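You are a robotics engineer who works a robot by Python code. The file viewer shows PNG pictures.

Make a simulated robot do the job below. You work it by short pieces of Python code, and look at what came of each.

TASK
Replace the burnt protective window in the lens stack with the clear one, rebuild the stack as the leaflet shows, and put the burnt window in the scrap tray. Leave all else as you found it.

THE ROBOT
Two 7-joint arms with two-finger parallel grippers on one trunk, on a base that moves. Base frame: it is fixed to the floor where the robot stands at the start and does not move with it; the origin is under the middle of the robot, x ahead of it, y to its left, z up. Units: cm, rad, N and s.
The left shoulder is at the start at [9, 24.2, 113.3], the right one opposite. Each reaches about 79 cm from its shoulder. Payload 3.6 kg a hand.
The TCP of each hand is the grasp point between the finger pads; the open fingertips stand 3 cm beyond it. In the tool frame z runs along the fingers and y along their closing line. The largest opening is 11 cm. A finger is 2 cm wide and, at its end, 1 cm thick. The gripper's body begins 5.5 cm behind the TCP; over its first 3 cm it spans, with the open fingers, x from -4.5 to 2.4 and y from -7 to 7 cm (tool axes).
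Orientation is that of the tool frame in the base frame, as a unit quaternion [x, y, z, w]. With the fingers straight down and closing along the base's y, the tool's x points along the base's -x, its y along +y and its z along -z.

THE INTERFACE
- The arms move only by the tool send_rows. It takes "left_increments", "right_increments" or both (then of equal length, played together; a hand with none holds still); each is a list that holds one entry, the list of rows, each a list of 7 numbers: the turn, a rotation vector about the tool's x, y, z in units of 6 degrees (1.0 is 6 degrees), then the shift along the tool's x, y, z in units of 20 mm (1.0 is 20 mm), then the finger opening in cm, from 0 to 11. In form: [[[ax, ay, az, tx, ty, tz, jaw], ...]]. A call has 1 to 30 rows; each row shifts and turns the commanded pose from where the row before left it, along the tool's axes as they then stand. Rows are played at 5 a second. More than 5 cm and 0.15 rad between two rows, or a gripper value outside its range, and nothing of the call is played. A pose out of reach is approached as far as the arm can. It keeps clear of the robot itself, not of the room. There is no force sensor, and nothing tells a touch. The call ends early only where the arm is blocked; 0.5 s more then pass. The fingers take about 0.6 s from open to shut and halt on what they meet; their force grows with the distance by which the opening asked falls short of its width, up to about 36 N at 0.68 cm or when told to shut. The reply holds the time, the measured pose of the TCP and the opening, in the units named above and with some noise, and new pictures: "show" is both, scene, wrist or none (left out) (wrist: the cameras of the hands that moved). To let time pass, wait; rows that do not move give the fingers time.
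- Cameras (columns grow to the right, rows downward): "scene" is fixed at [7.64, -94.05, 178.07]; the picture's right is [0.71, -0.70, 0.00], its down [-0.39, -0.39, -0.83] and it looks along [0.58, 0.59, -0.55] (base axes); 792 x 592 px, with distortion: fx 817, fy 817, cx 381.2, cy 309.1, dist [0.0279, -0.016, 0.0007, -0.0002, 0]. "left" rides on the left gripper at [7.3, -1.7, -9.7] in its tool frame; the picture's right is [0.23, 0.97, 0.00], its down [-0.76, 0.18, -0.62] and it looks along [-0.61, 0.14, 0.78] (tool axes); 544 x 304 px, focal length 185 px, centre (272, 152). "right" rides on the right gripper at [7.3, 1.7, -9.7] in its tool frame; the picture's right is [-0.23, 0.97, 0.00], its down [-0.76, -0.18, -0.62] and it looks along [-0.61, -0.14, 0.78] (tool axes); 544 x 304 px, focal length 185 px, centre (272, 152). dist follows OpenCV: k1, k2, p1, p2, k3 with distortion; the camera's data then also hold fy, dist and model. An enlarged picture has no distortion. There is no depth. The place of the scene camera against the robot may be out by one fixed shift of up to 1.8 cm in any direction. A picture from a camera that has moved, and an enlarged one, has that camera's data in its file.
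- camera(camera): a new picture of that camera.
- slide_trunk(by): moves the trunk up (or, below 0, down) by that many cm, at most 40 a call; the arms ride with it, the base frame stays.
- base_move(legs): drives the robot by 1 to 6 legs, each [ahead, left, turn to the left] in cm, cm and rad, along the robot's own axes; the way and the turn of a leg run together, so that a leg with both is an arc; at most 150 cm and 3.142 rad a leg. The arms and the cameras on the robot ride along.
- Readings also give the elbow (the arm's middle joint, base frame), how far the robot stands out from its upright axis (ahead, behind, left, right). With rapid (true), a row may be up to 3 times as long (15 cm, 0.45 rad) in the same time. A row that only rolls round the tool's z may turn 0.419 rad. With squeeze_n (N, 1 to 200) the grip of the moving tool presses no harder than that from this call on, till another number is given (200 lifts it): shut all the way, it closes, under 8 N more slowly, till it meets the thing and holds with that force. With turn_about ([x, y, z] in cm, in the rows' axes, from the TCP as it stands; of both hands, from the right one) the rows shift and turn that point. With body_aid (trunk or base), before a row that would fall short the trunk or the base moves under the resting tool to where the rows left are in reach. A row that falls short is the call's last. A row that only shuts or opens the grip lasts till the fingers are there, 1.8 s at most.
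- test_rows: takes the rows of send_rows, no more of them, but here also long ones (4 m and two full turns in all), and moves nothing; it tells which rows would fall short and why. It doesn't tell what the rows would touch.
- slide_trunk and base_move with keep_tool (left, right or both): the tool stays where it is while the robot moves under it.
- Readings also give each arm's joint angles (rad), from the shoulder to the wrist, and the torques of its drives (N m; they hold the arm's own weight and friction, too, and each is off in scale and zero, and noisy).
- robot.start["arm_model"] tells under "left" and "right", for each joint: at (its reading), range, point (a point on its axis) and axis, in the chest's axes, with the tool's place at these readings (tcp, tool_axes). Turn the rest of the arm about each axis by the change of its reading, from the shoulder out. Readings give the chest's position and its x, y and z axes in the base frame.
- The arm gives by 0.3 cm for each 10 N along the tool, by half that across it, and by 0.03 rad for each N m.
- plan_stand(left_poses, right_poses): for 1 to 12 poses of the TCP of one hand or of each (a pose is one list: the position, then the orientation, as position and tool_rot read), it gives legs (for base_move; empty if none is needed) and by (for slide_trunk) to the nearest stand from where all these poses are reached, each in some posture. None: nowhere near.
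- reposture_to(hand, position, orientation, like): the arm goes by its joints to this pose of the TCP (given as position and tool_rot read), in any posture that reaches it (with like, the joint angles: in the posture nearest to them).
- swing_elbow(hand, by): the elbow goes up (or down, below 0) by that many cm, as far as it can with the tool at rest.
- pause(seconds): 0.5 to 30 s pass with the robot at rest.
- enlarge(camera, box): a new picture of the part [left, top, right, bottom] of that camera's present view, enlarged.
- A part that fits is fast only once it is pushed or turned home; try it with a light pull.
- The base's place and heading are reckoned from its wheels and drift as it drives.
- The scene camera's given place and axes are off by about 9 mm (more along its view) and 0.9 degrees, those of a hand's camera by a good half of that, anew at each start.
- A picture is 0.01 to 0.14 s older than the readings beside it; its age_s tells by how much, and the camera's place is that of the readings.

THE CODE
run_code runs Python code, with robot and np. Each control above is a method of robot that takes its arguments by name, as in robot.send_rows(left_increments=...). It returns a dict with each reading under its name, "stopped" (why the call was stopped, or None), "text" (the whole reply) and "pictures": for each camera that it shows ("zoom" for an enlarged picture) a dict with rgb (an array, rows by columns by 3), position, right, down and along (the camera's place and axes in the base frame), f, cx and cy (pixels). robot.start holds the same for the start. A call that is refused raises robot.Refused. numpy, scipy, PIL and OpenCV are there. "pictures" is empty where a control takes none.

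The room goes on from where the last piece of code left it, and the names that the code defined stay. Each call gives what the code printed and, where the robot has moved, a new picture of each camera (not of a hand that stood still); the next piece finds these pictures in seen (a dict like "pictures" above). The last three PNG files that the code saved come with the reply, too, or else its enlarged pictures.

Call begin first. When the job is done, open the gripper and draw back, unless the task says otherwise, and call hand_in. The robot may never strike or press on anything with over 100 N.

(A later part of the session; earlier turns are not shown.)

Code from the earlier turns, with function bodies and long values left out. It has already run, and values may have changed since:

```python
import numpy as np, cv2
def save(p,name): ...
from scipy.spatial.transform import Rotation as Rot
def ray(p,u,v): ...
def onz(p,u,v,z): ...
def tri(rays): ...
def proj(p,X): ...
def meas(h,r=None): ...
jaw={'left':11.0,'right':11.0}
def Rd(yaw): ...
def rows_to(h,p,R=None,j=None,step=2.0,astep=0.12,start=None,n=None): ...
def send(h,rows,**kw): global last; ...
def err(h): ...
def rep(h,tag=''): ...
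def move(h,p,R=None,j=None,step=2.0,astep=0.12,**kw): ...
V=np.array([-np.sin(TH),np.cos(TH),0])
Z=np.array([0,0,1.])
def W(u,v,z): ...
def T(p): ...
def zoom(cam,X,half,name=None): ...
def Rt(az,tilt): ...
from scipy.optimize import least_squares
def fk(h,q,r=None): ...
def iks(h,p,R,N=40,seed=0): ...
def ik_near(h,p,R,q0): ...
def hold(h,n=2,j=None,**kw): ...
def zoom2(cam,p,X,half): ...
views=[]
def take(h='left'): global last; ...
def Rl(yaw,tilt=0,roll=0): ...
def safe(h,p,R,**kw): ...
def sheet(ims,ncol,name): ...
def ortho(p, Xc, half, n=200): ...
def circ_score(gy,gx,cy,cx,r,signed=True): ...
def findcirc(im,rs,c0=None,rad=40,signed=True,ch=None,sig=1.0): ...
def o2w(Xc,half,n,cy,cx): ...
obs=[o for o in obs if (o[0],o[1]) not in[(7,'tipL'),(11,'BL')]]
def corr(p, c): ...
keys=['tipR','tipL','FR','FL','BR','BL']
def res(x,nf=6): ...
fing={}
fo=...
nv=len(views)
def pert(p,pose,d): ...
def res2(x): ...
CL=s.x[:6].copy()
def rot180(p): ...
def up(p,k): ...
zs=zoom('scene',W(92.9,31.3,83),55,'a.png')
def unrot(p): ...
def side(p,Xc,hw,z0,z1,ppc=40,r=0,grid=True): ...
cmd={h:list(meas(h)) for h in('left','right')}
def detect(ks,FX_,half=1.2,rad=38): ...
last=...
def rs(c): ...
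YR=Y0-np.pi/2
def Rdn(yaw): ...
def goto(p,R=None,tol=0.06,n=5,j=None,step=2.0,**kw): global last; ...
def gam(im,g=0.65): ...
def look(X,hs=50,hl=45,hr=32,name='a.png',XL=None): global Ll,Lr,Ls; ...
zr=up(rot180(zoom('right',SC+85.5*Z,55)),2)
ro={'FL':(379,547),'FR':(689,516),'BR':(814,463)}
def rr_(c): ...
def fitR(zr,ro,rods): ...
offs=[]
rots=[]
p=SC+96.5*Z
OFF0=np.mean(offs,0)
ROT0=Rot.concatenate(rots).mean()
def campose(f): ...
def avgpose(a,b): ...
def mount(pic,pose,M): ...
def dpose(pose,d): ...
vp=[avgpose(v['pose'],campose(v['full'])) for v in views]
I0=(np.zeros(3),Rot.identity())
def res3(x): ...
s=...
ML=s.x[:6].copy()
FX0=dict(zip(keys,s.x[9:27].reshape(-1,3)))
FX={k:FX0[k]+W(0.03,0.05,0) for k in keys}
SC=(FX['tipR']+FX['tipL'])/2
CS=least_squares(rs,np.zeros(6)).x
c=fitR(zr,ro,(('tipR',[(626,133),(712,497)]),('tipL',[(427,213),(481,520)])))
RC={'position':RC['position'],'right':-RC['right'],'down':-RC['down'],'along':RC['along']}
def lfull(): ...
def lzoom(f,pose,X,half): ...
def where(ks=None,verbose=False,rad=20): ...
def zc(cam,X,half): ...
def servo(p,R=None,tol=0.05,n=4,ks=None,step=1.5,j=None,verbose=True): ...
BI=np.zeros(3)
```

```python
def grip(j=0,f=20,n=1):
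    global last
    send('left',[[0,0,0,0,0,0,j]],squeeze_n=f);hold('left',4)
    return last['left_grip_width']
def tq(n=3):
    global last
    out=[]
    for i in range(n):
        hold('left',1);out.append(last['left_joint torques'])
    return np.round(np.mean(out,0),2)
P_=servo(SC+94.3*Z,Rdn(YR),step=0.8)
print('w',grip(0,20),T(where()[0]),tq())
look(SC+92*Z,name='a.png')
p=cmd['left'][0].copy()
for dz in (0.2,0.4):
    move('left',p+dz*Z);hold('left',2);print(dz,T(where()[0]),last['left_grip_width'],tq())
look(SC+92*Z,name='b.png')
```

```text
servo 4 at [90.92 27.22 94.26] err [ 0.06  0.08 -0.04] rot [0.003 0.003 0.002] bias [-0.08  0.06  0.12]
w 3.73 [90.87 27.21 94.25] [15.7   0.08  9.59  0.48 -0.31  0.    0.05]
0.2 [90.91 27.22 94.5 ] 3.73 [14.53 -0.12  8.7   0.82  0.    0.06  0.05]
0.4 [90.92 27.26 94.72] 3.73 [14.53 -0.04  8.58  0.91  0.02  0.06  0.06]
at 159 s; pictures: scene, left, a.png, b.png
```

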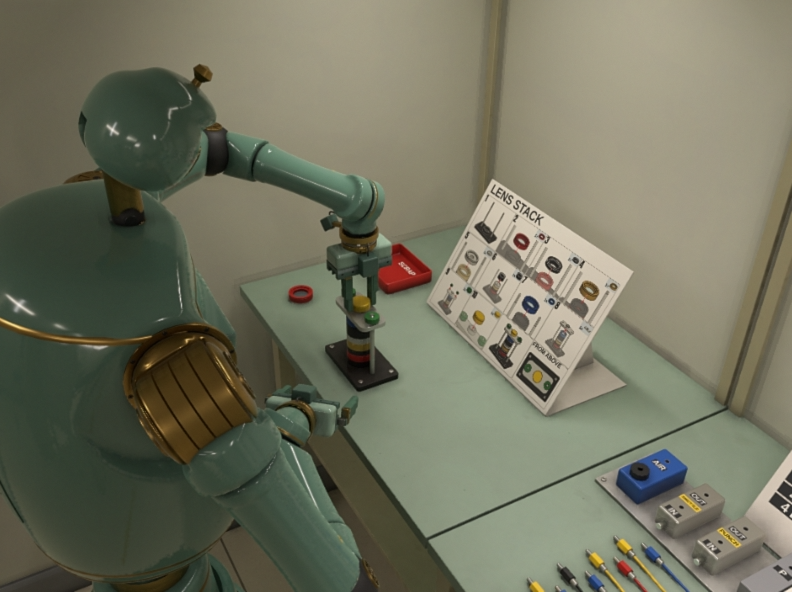

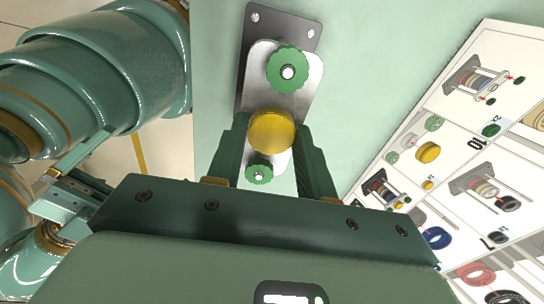

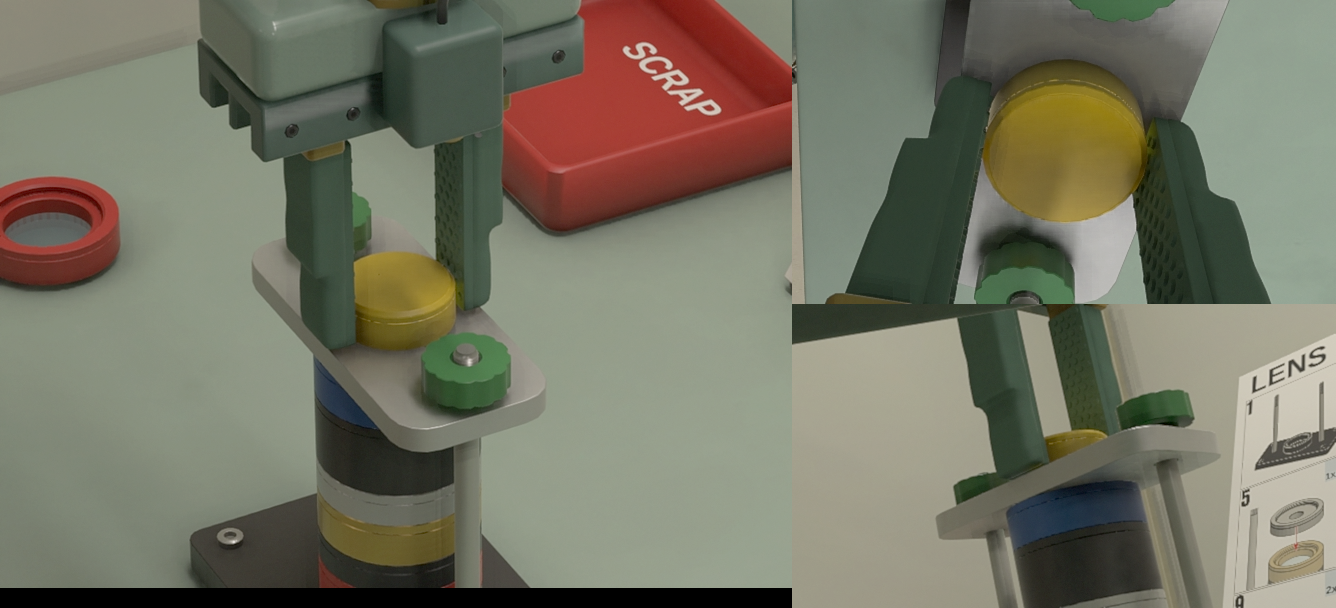

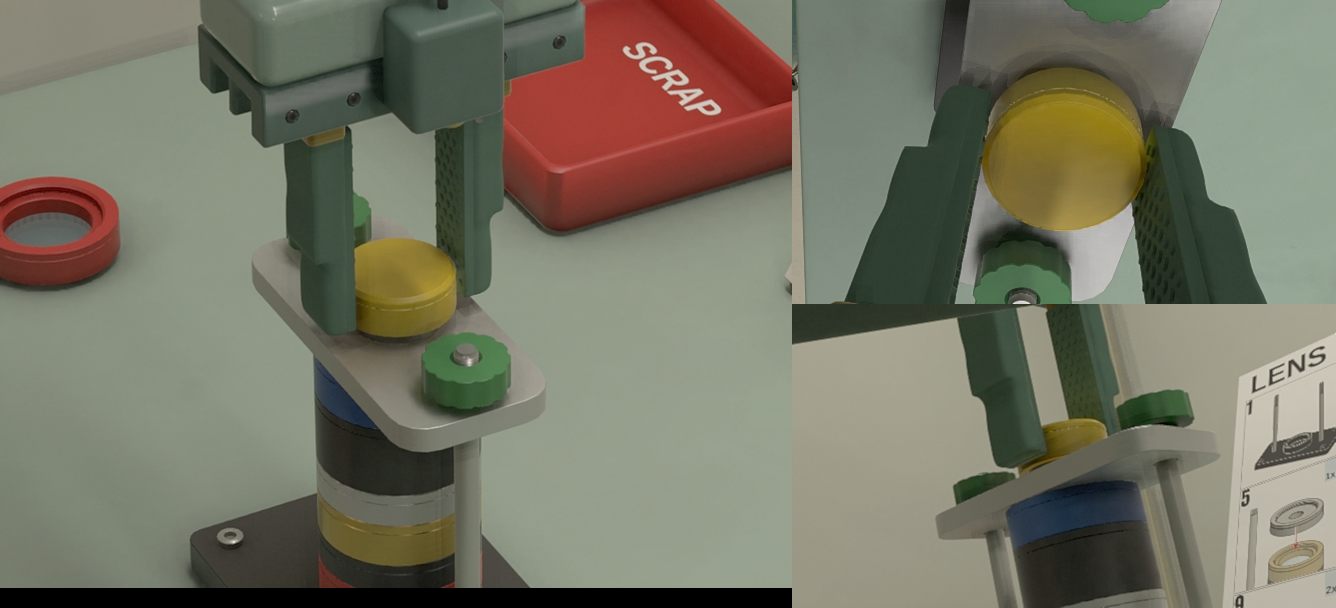

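```python
def jac(q):
    p0,R0,_=fk('left',q);J=np.zeros((6,7))
    for i in range(7):
        d=np.array(q,float);d[i]+=1e-4;p,R,_=fk('left',d);J[:3,i]=(p-p0)/1e-4/100;J[3:,i]=(R*R0.inv()).as_rotvec()/1e-4
    return J
def fkp(): return fk('left',last['left_joint angles'])[0]
def force(t0,t):
    # force of the surroundings on the tool, in table axes
    J=jac(last['left_joint angles'])[:3];w=1/np.array([.5,.5,.4,.4,.12,.12,.1])
    return T(-np.linalg.lstsq(J.T*w[:,None],(t-t0)*w,rcond=None)[0])
def descend(zmin,dz=0.1,fmax=3.0,verbose=True):
    # steps down until the torques or the lag show a touch
    p=cmd['left'][0].copy();move('left',p-dz*Z);t0=tq(3);lag0=fkp()[2]-cmd['left'][0][2];log=[]
    while cmd['left'][0][2]-BI[2]>zmin+1e-6:
        move('left',cmd['left'][0]-dz*Z);t=tq(2);f=force(t0,t);lag=fkp()[2]-cmd['left'][0][2]-lag0
        log.append('%.2f lag %.2f F %s'%(cmd['left'][0][2]-BI[2],lag,np.round(f,1)))
        if f[2]>fmax or lag>0.2:
            if verbose: print('\n'.join(log))
            return True
    if verbose: print('\n'.join(log))
    return False
def travel(p,R=None,zt=98.0,zstep=1.5):
    p=np.array(p,float);c=cmd['left'][0].copy()
    if c[2]<zt: move('left',[c[0],c[1],zt],step=zstep)
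    safe('left',np.array([p[0],p[1],max(zt,p[2])]),cmd['left'][1] if R is None else R,step=3.0)
    if last['stands out'][2]>60: print('elbow near wall',last['stands out']);raise RuntimeError('elbow')
    if p[2]<zt: safe('left',p,cmd['left'][1],step=2.0)
    hold('left',2)
move('left',cmd['left'][0]+1.5*Z,step=0.5)
park={'cap':W(86,-4.5,0)}
travel(park['cap']+82.2*Z+BI);rep('left')
print(descend(80.8,0.1))
look(park['cap']+79*Z,hs=35)
```

```text
left pos [81.16, -28.84, 82.25] err [ 0.04 -0.18 -0.07] [-0.003  0.     0.001] w 3.73 q [ 1.36 -0.09 -1.82  1.19  1.77 -1.48  0.23] elb [80.4, -1.32, 110.94]
82.00 lag 0.06 F [-0.2 -0.   0.1]
81.90 lag 0.02 F [-0.1 -0.4 -0.5]
81.80 lag -0.02 F [-0.2 -0.3 -0.7]
81.70 lag 0.00 F [-0.2 -0.4  0.3]
81.60 lag 0.08 F [-0.1 -0.2 -0.3]
81.50 lag 0.00 F [-0.2 -0.5 -0.2]
81.40 lag 0.05 F [-0.2  0.  -0. ]
81.30 lag 0.04 F [ 0.  -0.8 -0.7]
81.20 lag -0.02 F [-0.3  0.4 -0.2]
81.10 lag 0.02 F [-0.4 -0.4 -0.3]
81.00 lag 0.04 F [-0.2 -0.   0.6]
80.90 lag 0.20 F [-1.4  0.5  3.7]
True
at 181 s; pictures: scene, left, a.png
```

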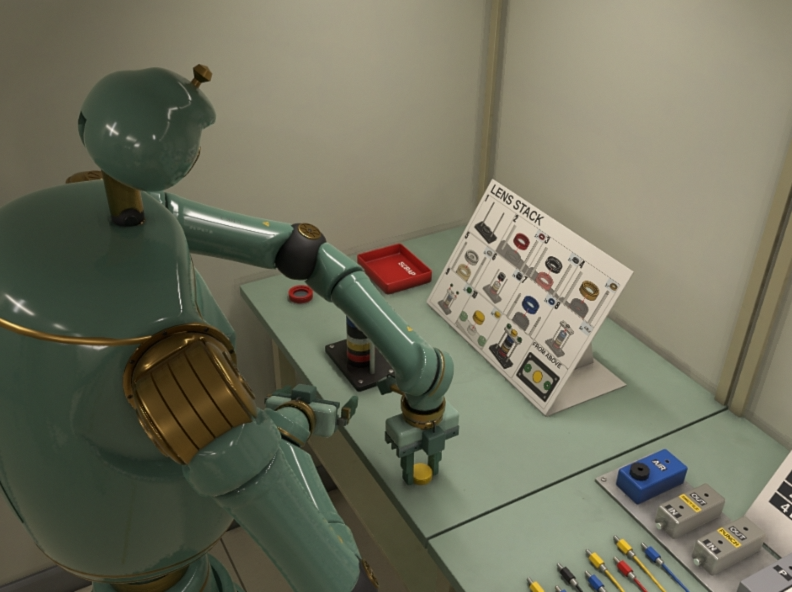

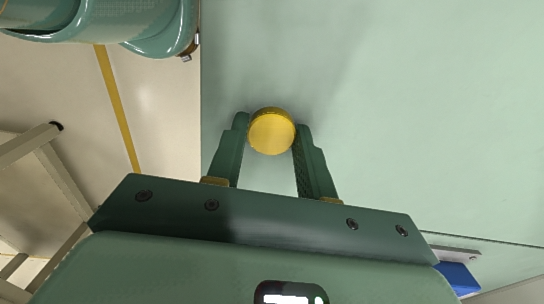

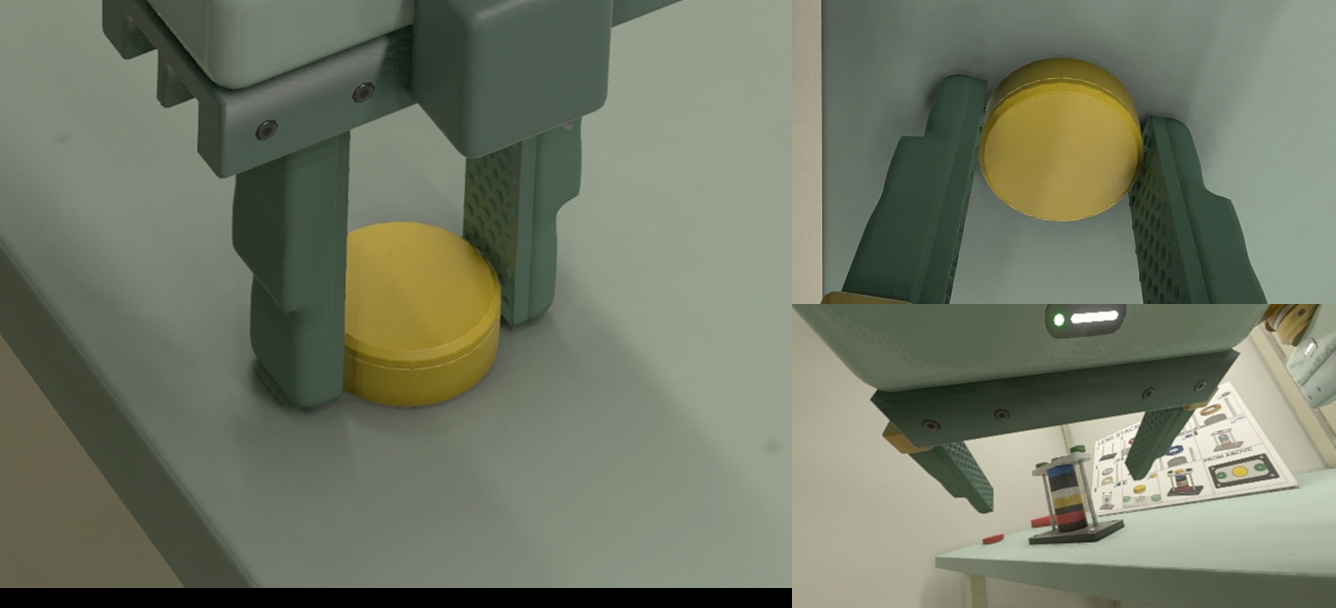

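```python
move('left',cmd['left'][0]+0.07*Z);hold('left',1)
rec={'cap':(cmd['left'][0].copy(),cmd['left'][1])}
def release(j,steps=3):
    w=last['left_grip_width']
    send('left',[[0,0,0,0,0,0,float(x)] for x in np.linspace(w+0.15,j,steps)]);hold('left',3)
release(5.2)
move('left',cmd['left'][0]+2.5*Z,step=0.8)
NR=FX['tipR']*[1,1,0];NL=FX['tipL']*[1,1,0]
travel(NR+98*Z);hold('left',3,j=3.9)
P_=servo(NR+96.3*Z,Rdn(YR))
look(NR+92*Z+2*V,hs=35)
sheet([side(Ls,SC,3,89,95,80,1.5),side(Lr,SC,3,89,95,80,1.5),gam(ortho(zc('left',SC+91*Z,70),SC+91.03*Z,8,480))],3,'b.png')
```

```text
servo 4 at [90.89 22.38 96.4 ] err [-0.03  0.04  0.1 ] rot [-0.001  0.002  0.001] bias [-0.14  0.09  0.09]
at 197 s; pictures: scene, left, a.png, b.png
```

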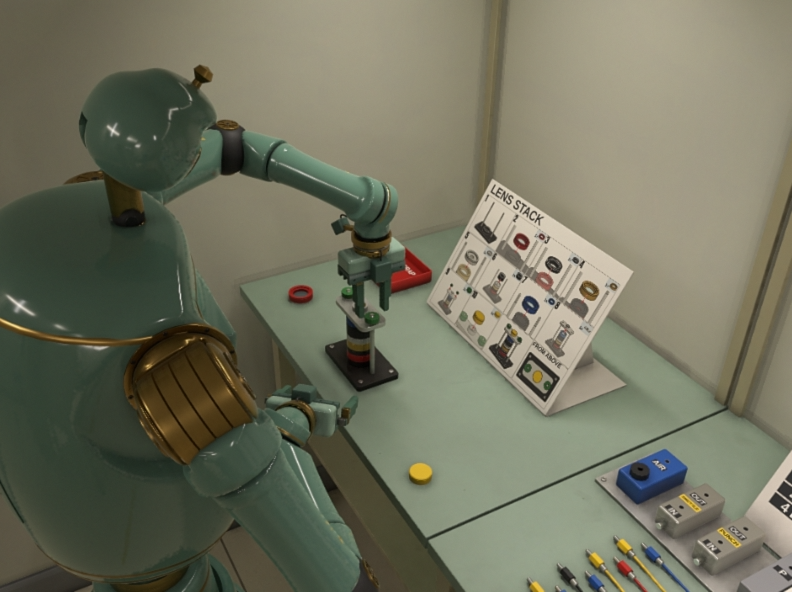

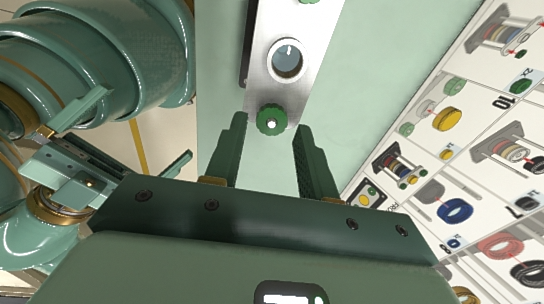

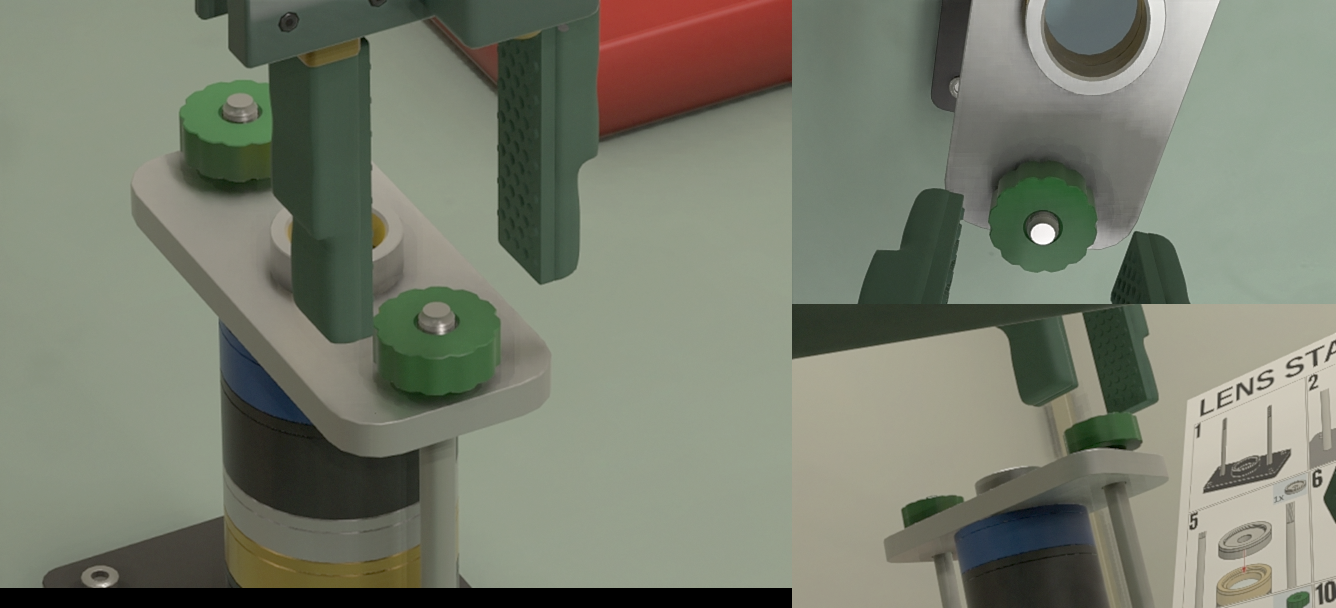

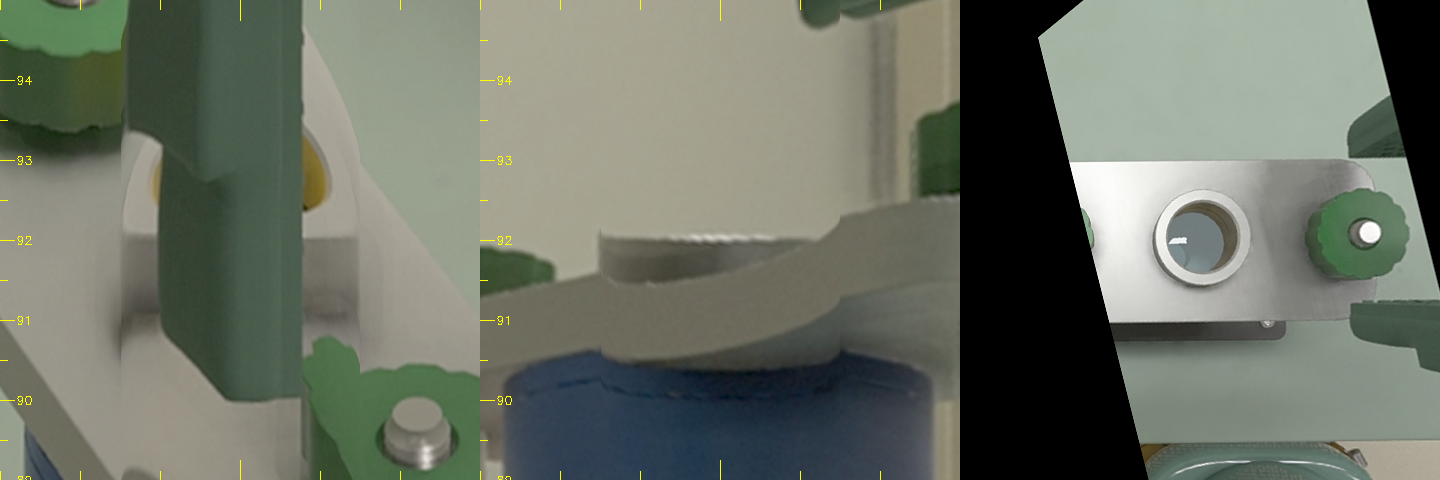

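```python
P_=servo(NR+94.45*Z,Rdn(YR),step=0.8,n=3,tol=0.06)
t0=tq();print(t0)
print('w',grip(0,35),T(where()[0]),tq())
yaw=YR
def turn(dy,dz=0,rate=0.2):
    global yaw
    n=max(1,int(np.ceil(abs(dy)/rate)))
    send('left',[[0,0,-dy/n/np.radians(6),0,0,-dz/n/2,jaw['left']]]*n);yaw+=dy
for dy in (0.05,0.05,0.1,0.2,0.39,0.39,0.39):
    turn(dy,rate=0.1);t=tq(2);Rm=meas('left')[1]
    print('yaw %.2f'%yaw,'lagrot %.3f'%((Rm*cmd['left'][1].inv()).as_rotvec()[2]),'w',last['left_grip_width'],'t7',t[6],'F',force(t0,t),'fk-cmd',T(fkp()-cmd['left'][0]))
print(T(where(verbose=True)[0]))
look(NR+92*Z,hs=35)
```

```text
servo 1 at [90.93 22.37 94.51] err [0.01 0.03 0.06] rot [-0.002  0.002  0.001] bias [-0.17  0.11  0.09]
[14.96 -0.16  8.59  1.03  0.    0.06  0.04]
w 2.68 [90.93 22.32 94.48] [15.08  0.64  8.4   0.82  0.06 -0.33  0.08]
yaw -1.51 lagrot -0.001 w 2.68 t7 0.32 F [ 0.89 -0.73 -1.39] fk-cmd [ 0.15 -0.08  0.08]
yaw -1.46 lagrot -0.008 w 2.68 t7 0.26 F [ 1.38 -1.56 -0.87] fk-cmd [ 0.1  -0.06  0.06]
yaw -1.36 lagrot -0.000 w 2.63 t7 0.23 F [ 2.98  0.75 -0.57] fk-cmd [ 0.16 -0.06  0.07]
yaw -1.16 lagrot -0.009 w 2.63 t7 0.5 F [ 1.58 -0.18  1.69] fk-cmd [ 0.1  -0.09  0.03]
yaw -0.77 lagrot -0.001 w 2.63 t7 0.3 F [2.53 0.85 1.45] fk-cmd [ 0.13 -0.07  0.01]
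yaw -0.38 lagrot -0.001 w 2.63 t7 0.18 F [2.88 1.32 1.72] fk-cmd [ 0.09 -0.07  0.  ]
yaw 0.01 lagrot 0.003 w 2.63 t7 0.17 F [ 1.61 -1.52  2.1 ] fk-cmd [ 0.11 -0.11  0.03]
['tipR', 'tipL', 'FR', 'FL', 'BR'] [-0.037 -0.025  0.06  -0.001  0.001  0.   ] [ 0.   0.4  0.1 -0.1 -0.1 -0.3 -0.2 -0.5 -0.3 -0.1]
[90.89 22.36 94.53]
at 214 s; pictures: scene, left, a.png
```

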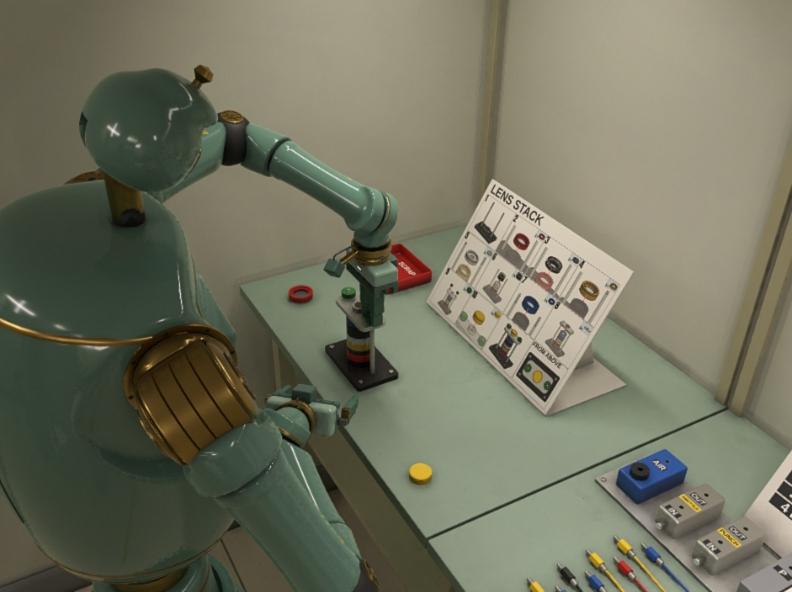

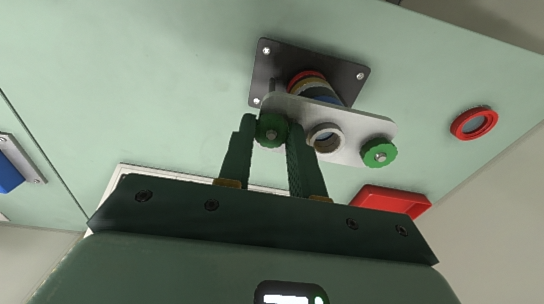

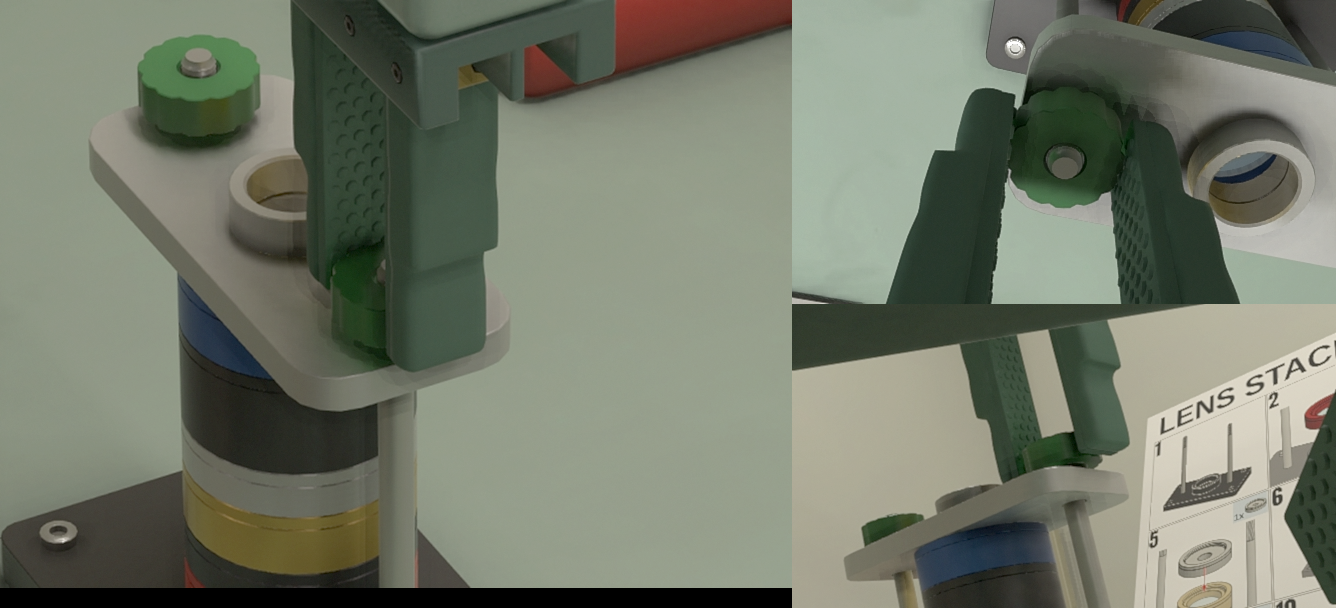

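```python
turn(np.pi/4,0.03,rate=0.1);print(tq(2),last['left_joint angles'],yaw)
release(3.6)
move('left',cmd['left'][0]+2.0*Z,step=0.8)
def nutview(N,name='b.png'):
    a=zc('scene',N+92.5*Z,26);b=zc('right',N+92.5*Z,26)
    sheet([side(a,N,2.5,90,95,100,1.35),side(b,N,2.5,90,95,100,1.35),gam(a['rgb'])[44:544,146:646]],3,name)
turn(-3*np.pi/4,rate=0.3);hold('left',2);rep('left')
nutview(NR)
```

```text
[13.1  -1.8   7.02  0.94  0.62  0.32  0.2 ] [1.833, 0.67, -2.011, 1.745, 2.025, -1.426, 2.26] 0.798101836602552
 left pos [93.49, -4.44, 96.42] err [ 0.08 -0.21 -0.21] [0.    0.003 0.004] w 3.59 q [ 1.62  0.73 -1.66  1.76  2.03 -1.74  0.03] elb [83.72, 22.65, 118.92]
at 222 s; pictures: scene, left, b.png
```

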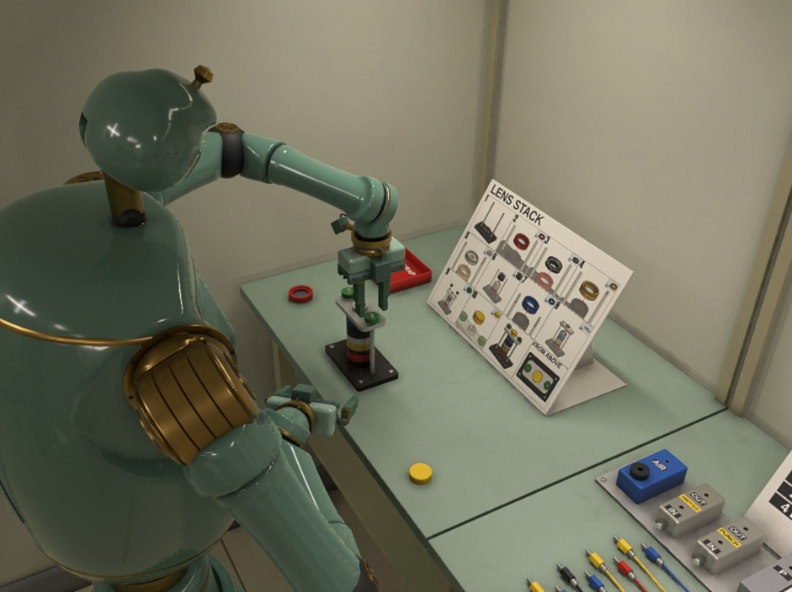

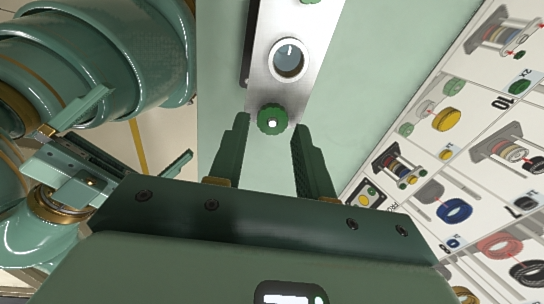

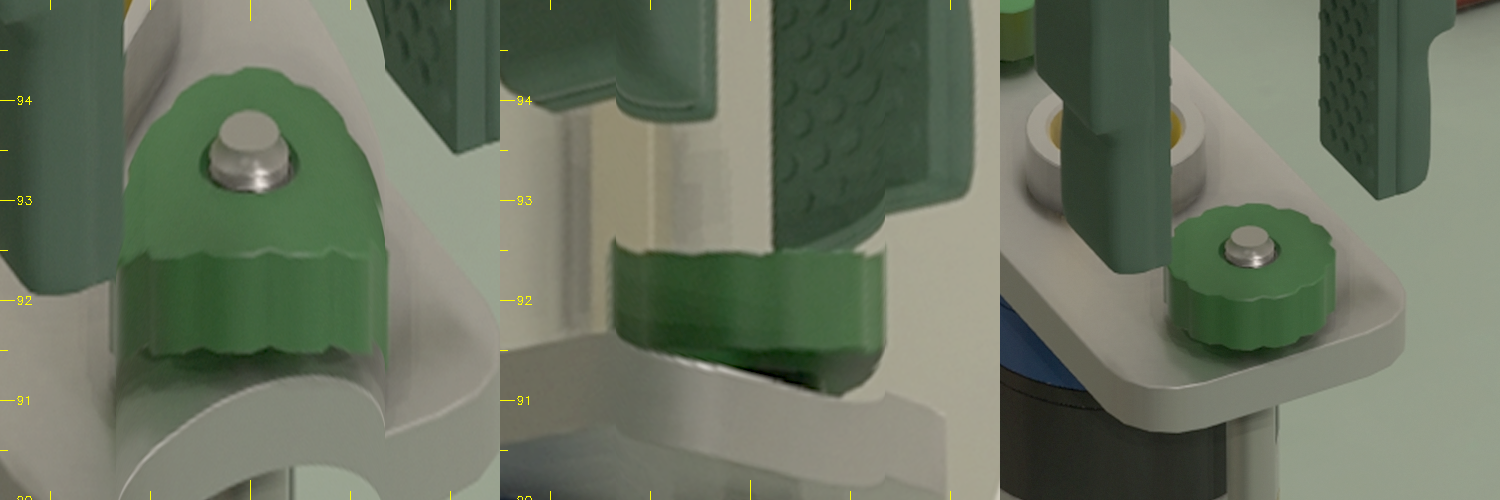

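```python
PITCH=0.125
YA,YB=YR-3*np.pi/4,YR+3*np.pi/4
def spin_to(y):
    turn(y-yaw,0,rate=0.4);hold('left',1)
def pulltest(d=0.25):
    t0=tq(3);z0=fkp()[2];p=cmd['left'][0].copy()
    move('left',p+d*Z);hold('left',1);t=tq(3);f=force(t0,t);rise=fkp()[2]-z0
    return f[2],rise,p
def unscrew_stroke(N,ks,turns,f=20):
    z=94.45+turns*PITCH
    move('left',N+(z+1.9)*Z+BI,step=1.0);spin_to(YA)
    move('left',N+(z+1.9)*Z+BI,Rdn(YA))
    P_=servo(N+z*Z,Rdn(YA),step=0.8,n=2,tol=0.06,ks=ks,verbose=False)
    w=grip(0,f);t7=[]
    for k in range(3):
        turn((YB-YA)/3,PITCH/4,rate=0.14);t7.append(last['left_joint torques'][6])
    hold('left',1);turns+=0.75
    fz,rise,p=pulltest()
    free=fz>-3 and rise>0.15
    print('turns %.2f'%turns,'start',T(P_[0]-N-z*Z),'w',w,last['left_grip_width'],'t7',t7,'pull F %.1f rise %.2f'%(fz,rise),'FREE' if free else '')
    if not free:
        move('left',p);hold('left',1);release(3.6)
    return turns,free
ksR=['tipL','FR','FL','BR','BL'];ksL=['tipR','FR','FL','BR','BL']
turnsR=0.375
for i in range(3):
    turnsR,free=unscrew_stroke(NR,ksR,turnsR)
    if free: break
if not free:
    move('left',cmd['left'][0]+2.0*Z,step=0.8);spin_to(YR)
nutview(NR)
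```

```text
turns 1.12 start [ 0.02 -0.01 -0.04] w 2.64 2.63 t7 [0.16, 0.06, 0.18] pull F -4.4 rise -0.02 
turns 1.88 start [-0.01  0.04 -0.03] w 2.66 2.66 t7 [0.11, 0.13, 0.05] pull F -4.0 rise 0.03 
turns 2.62 start [ 0.05 -0.04  0.06] w 2.64 2.64 t7 [0.15, 0.1, 0.13] pull F -5.4 rise -0.01
at 288 s; pictures: scene, b.png
```

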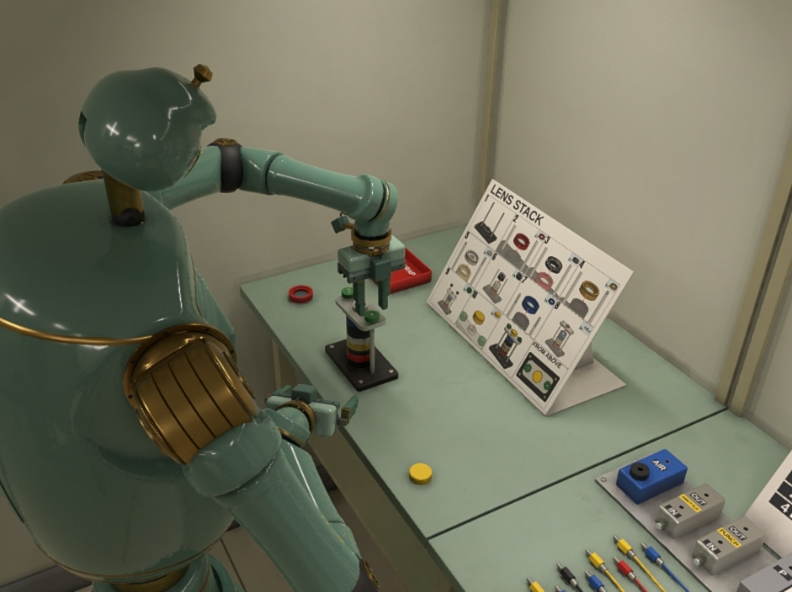

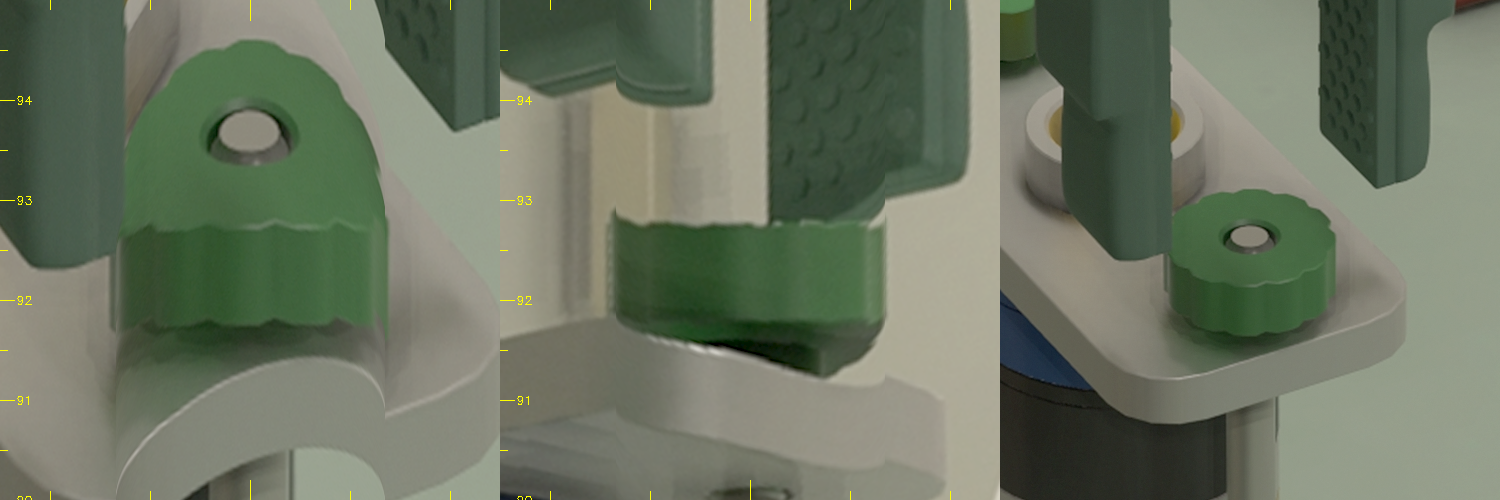

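```python
move('left',cmd['left'][0]+4*Z)
a=zc('scene',SC+89*Z,32);b=zc('right',SC+89*Z,30)
save({'rgb':gam(a['rgb'])},'a.png')
def plane(p,Xc,e,hw,z0,z1,ppc=60):
    a=np.arange(-hw,hw,1/ppc);b=np.arange(z1,z0,-1/ppc);bb,aa=np.meshgrid(b,a,indexing='ij')
    X=np.array([Xc[0],Xc[1],0])+aa[...,None]*e+bb[...,None]*Z
    m=proj(p,X).astype(np.float32)-.5
    im=gam(cv2.remap(np.asarray(p['rgb']).astype(np.uint8),m[...,0],m[...,1],cv2.INTER_CUBIC),.6)
    for zz in np.arange(np.ceil(z0*2)/2,z1,.5):
        y=int(round((z1-zz)*ppc))
        for x in range(0,im.shape[1],60): cv2.line(im,(x,y),(x+(8 if zz%1==0 else 3),y),(255,255,0),1)
        if zz%1==0: cv2.putText(im,str(int(zz)),(12,y+4),0,.4,(255,255,0))
    return im
VS=(NL-NR)/np.linalg.norm(NL-NR);US=np.cross(VS,Z)
zr0={**zr,'position':RC['position'],'right':-RC['right'],'down':-RC['down'],'along':RC['along']}
sheet([plane(p,SC-2.68*US,-VS,8,88,93,75) for p in (zr0,b,corr(zs,CS),a)],1,'b.png')
```

```text
at 289 s; pictures: scene, left, a.png, b.png
```

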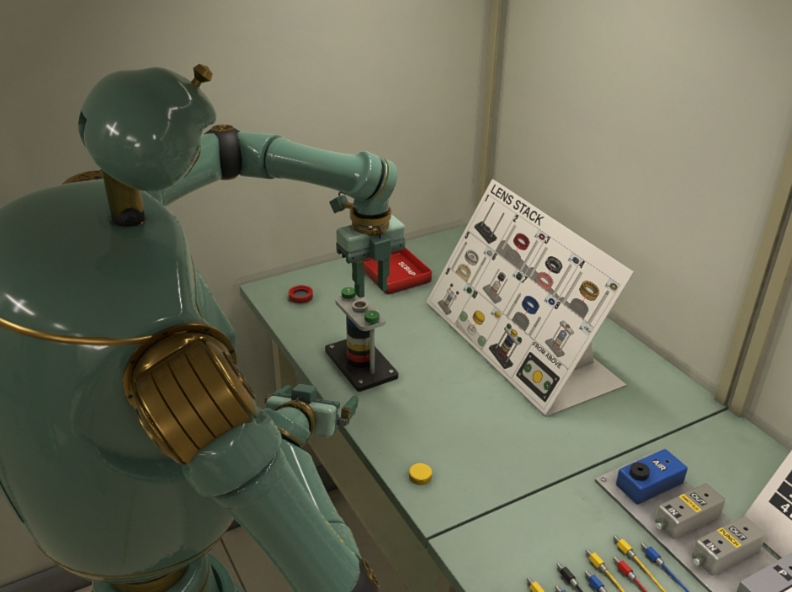

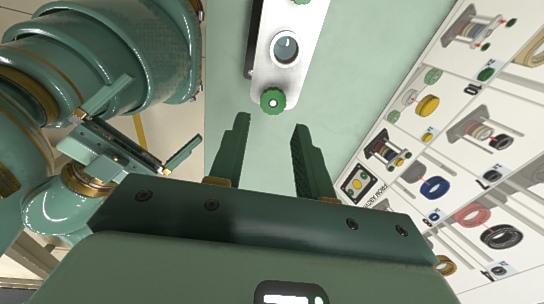

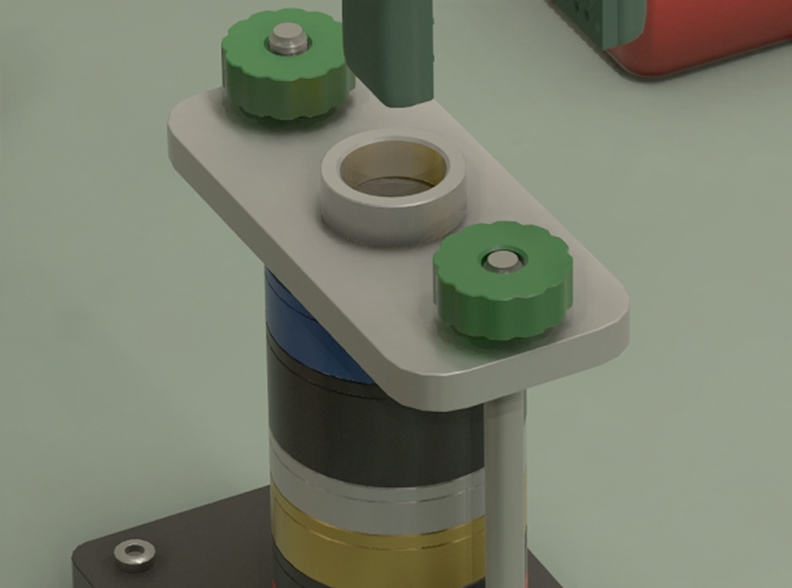

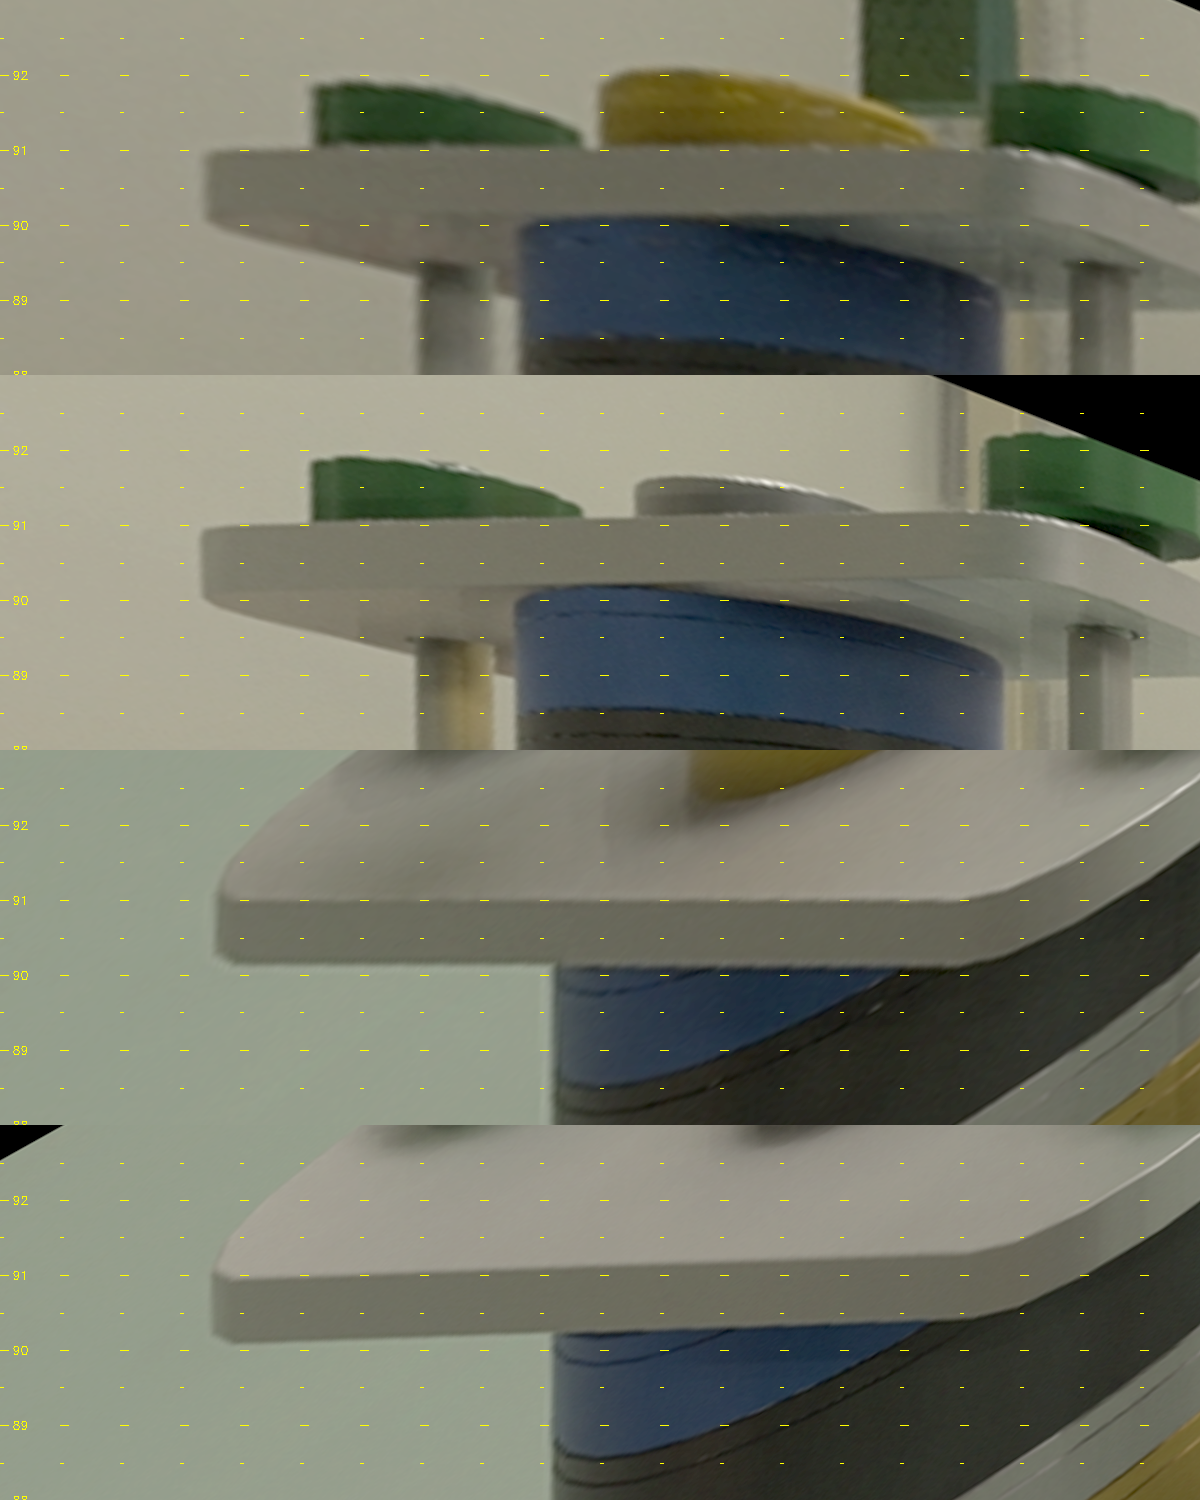

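```python
travel(NL+97*Z+BI,zt=97);rep('left');print(last['stands out'])
turnsL=0.0
for i in range(3):
    turnsL,free=unscrew_stroke(NL,ksL,turnsL,f=35 if i==0 else 20)
    print(last['stands out'])
    if free: break
move('left',cmd['left'][0]+4.0*Z,step=0.8);spin_to(YR)
a=zc('scene',SC+89*Z,32);b=zc('right',SC+89*Z,30)
save({'rgb':gam(a['rgb'])},'a.png')
sheet([plane(p,SC-2.68*US,-VS,8,88,93,75) for p in (b,a)],1,'b.png')
```

```text
left pos [96.16, 4.91, 96.87] err [ 0.12 -0.19 -0.33] [-0.001  0.004  0.004] w 3.56 q [ 1.44  0.96 -1.41  1.76  2.03 -1.88 -0.15] elb [79.95, 29.08, 116.74]
[54.1, 31.5, 54.9, 38.1]
turns 0.75 start [-0.03  0.01 -0.04] w 2.61 2.61 t7 [0.13, 0.04, 0.06] pull F -6.0 rise 0.11 
[54.2, 31.5, 54.5, 38.1]
turns 1.50 start [ 0.    0.05 -0.02] w 2.67 2.67 t7 [0.09, 0.13, 0.13] pull F -6.0 rise 0.04 
[54.2, 31.5, 54.5, 38.1]
turns 2.25 start [0.01 0.02 0.05] w 2.66 2.66 t7 [0.04, 0.1, 0.14] pull F -7.0 rise -0.01 
[54.2, 31.5, 54.7, 38.2]
at 362 s; pictures: scene, left, a.png, b.png
```

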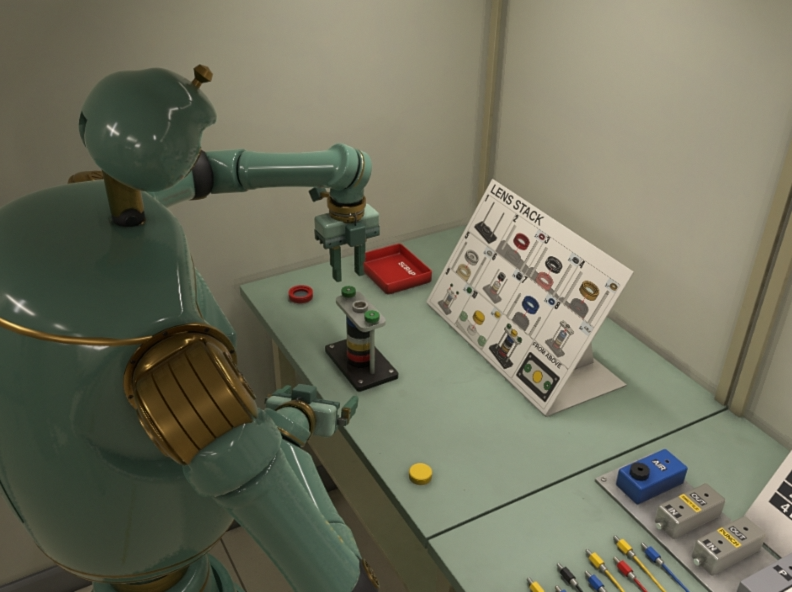

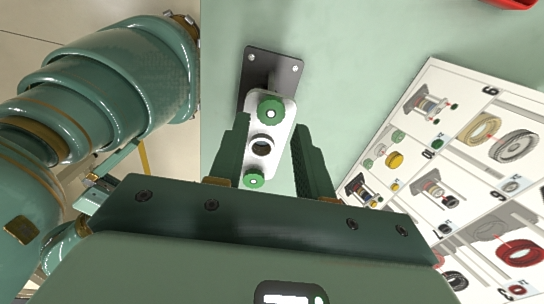

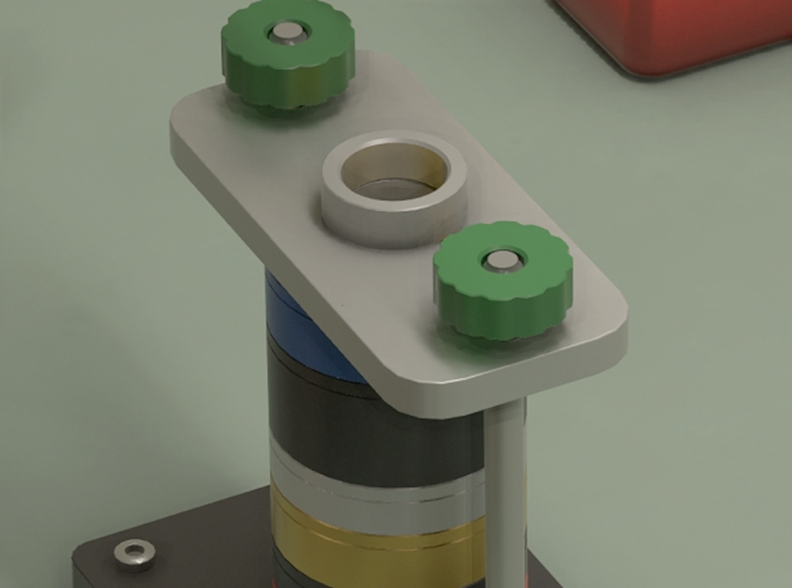

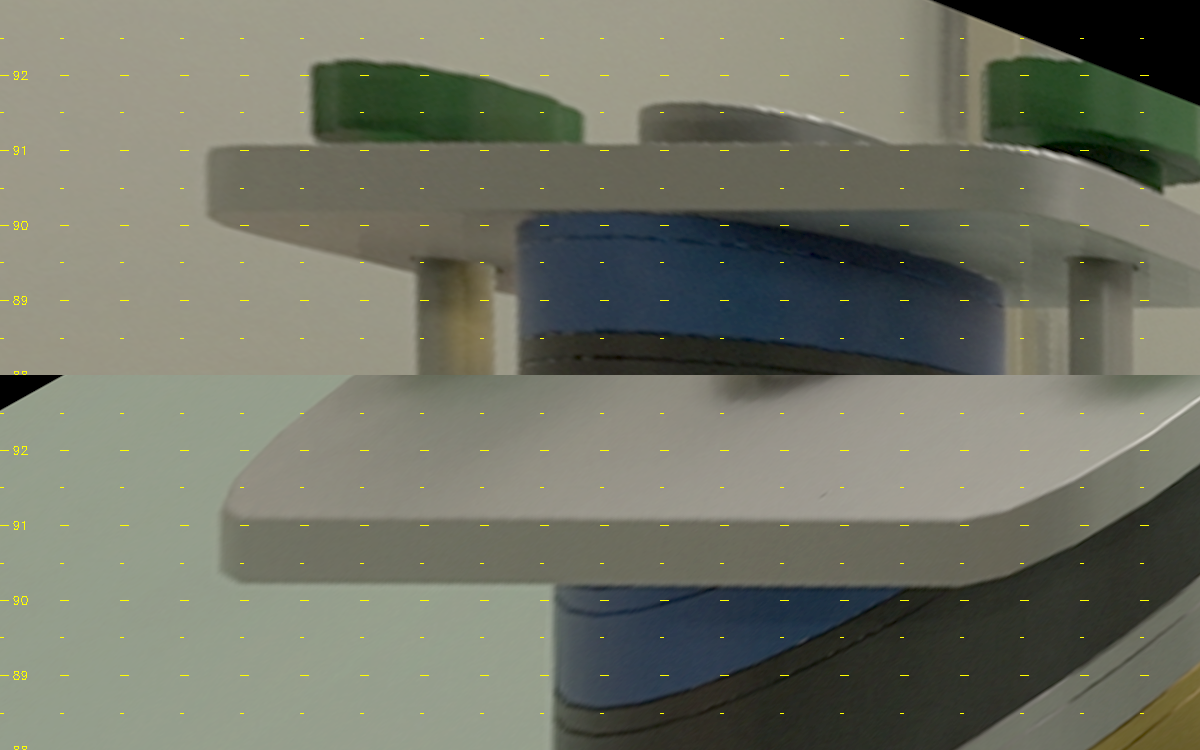

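```python
for i in range(8):
    turnsL,free=unscrew_stroke(NL,ksL,turnsL)
    if free: break
if not free:
    move('left',cmd['left'][0]+2.0*Z,step=0.8);spin_to(YR)
nutview(NL)
```

```text
turns 3.00 start [-0.01 -0.   -0.01] w 2.64 2.64 t7 [0.09, 0.11, 0.08] pull F -6.1 rise -0.20 
turns 3.75 start [ 0.01 -0.05 -0.03] w 2.66 2.66 t7 [0.12, 0.13, 0.08] pull F -4.2 rise -0.04 
turns 4.50 start [ 0.04 -0.01 -0.05] w 2.67 2.67 t7 [0.1, 0.08, 0.08] pull F -4.2 rise -0.01 
turns 5.25 start [-0.02 -0.04  0.03] w 2.66 2.66 t7 [0.09, 0.17, 0.06] pull F -1.7 rise 0.19 FREE
at 448 s; pictures: scene, left, b.png
```

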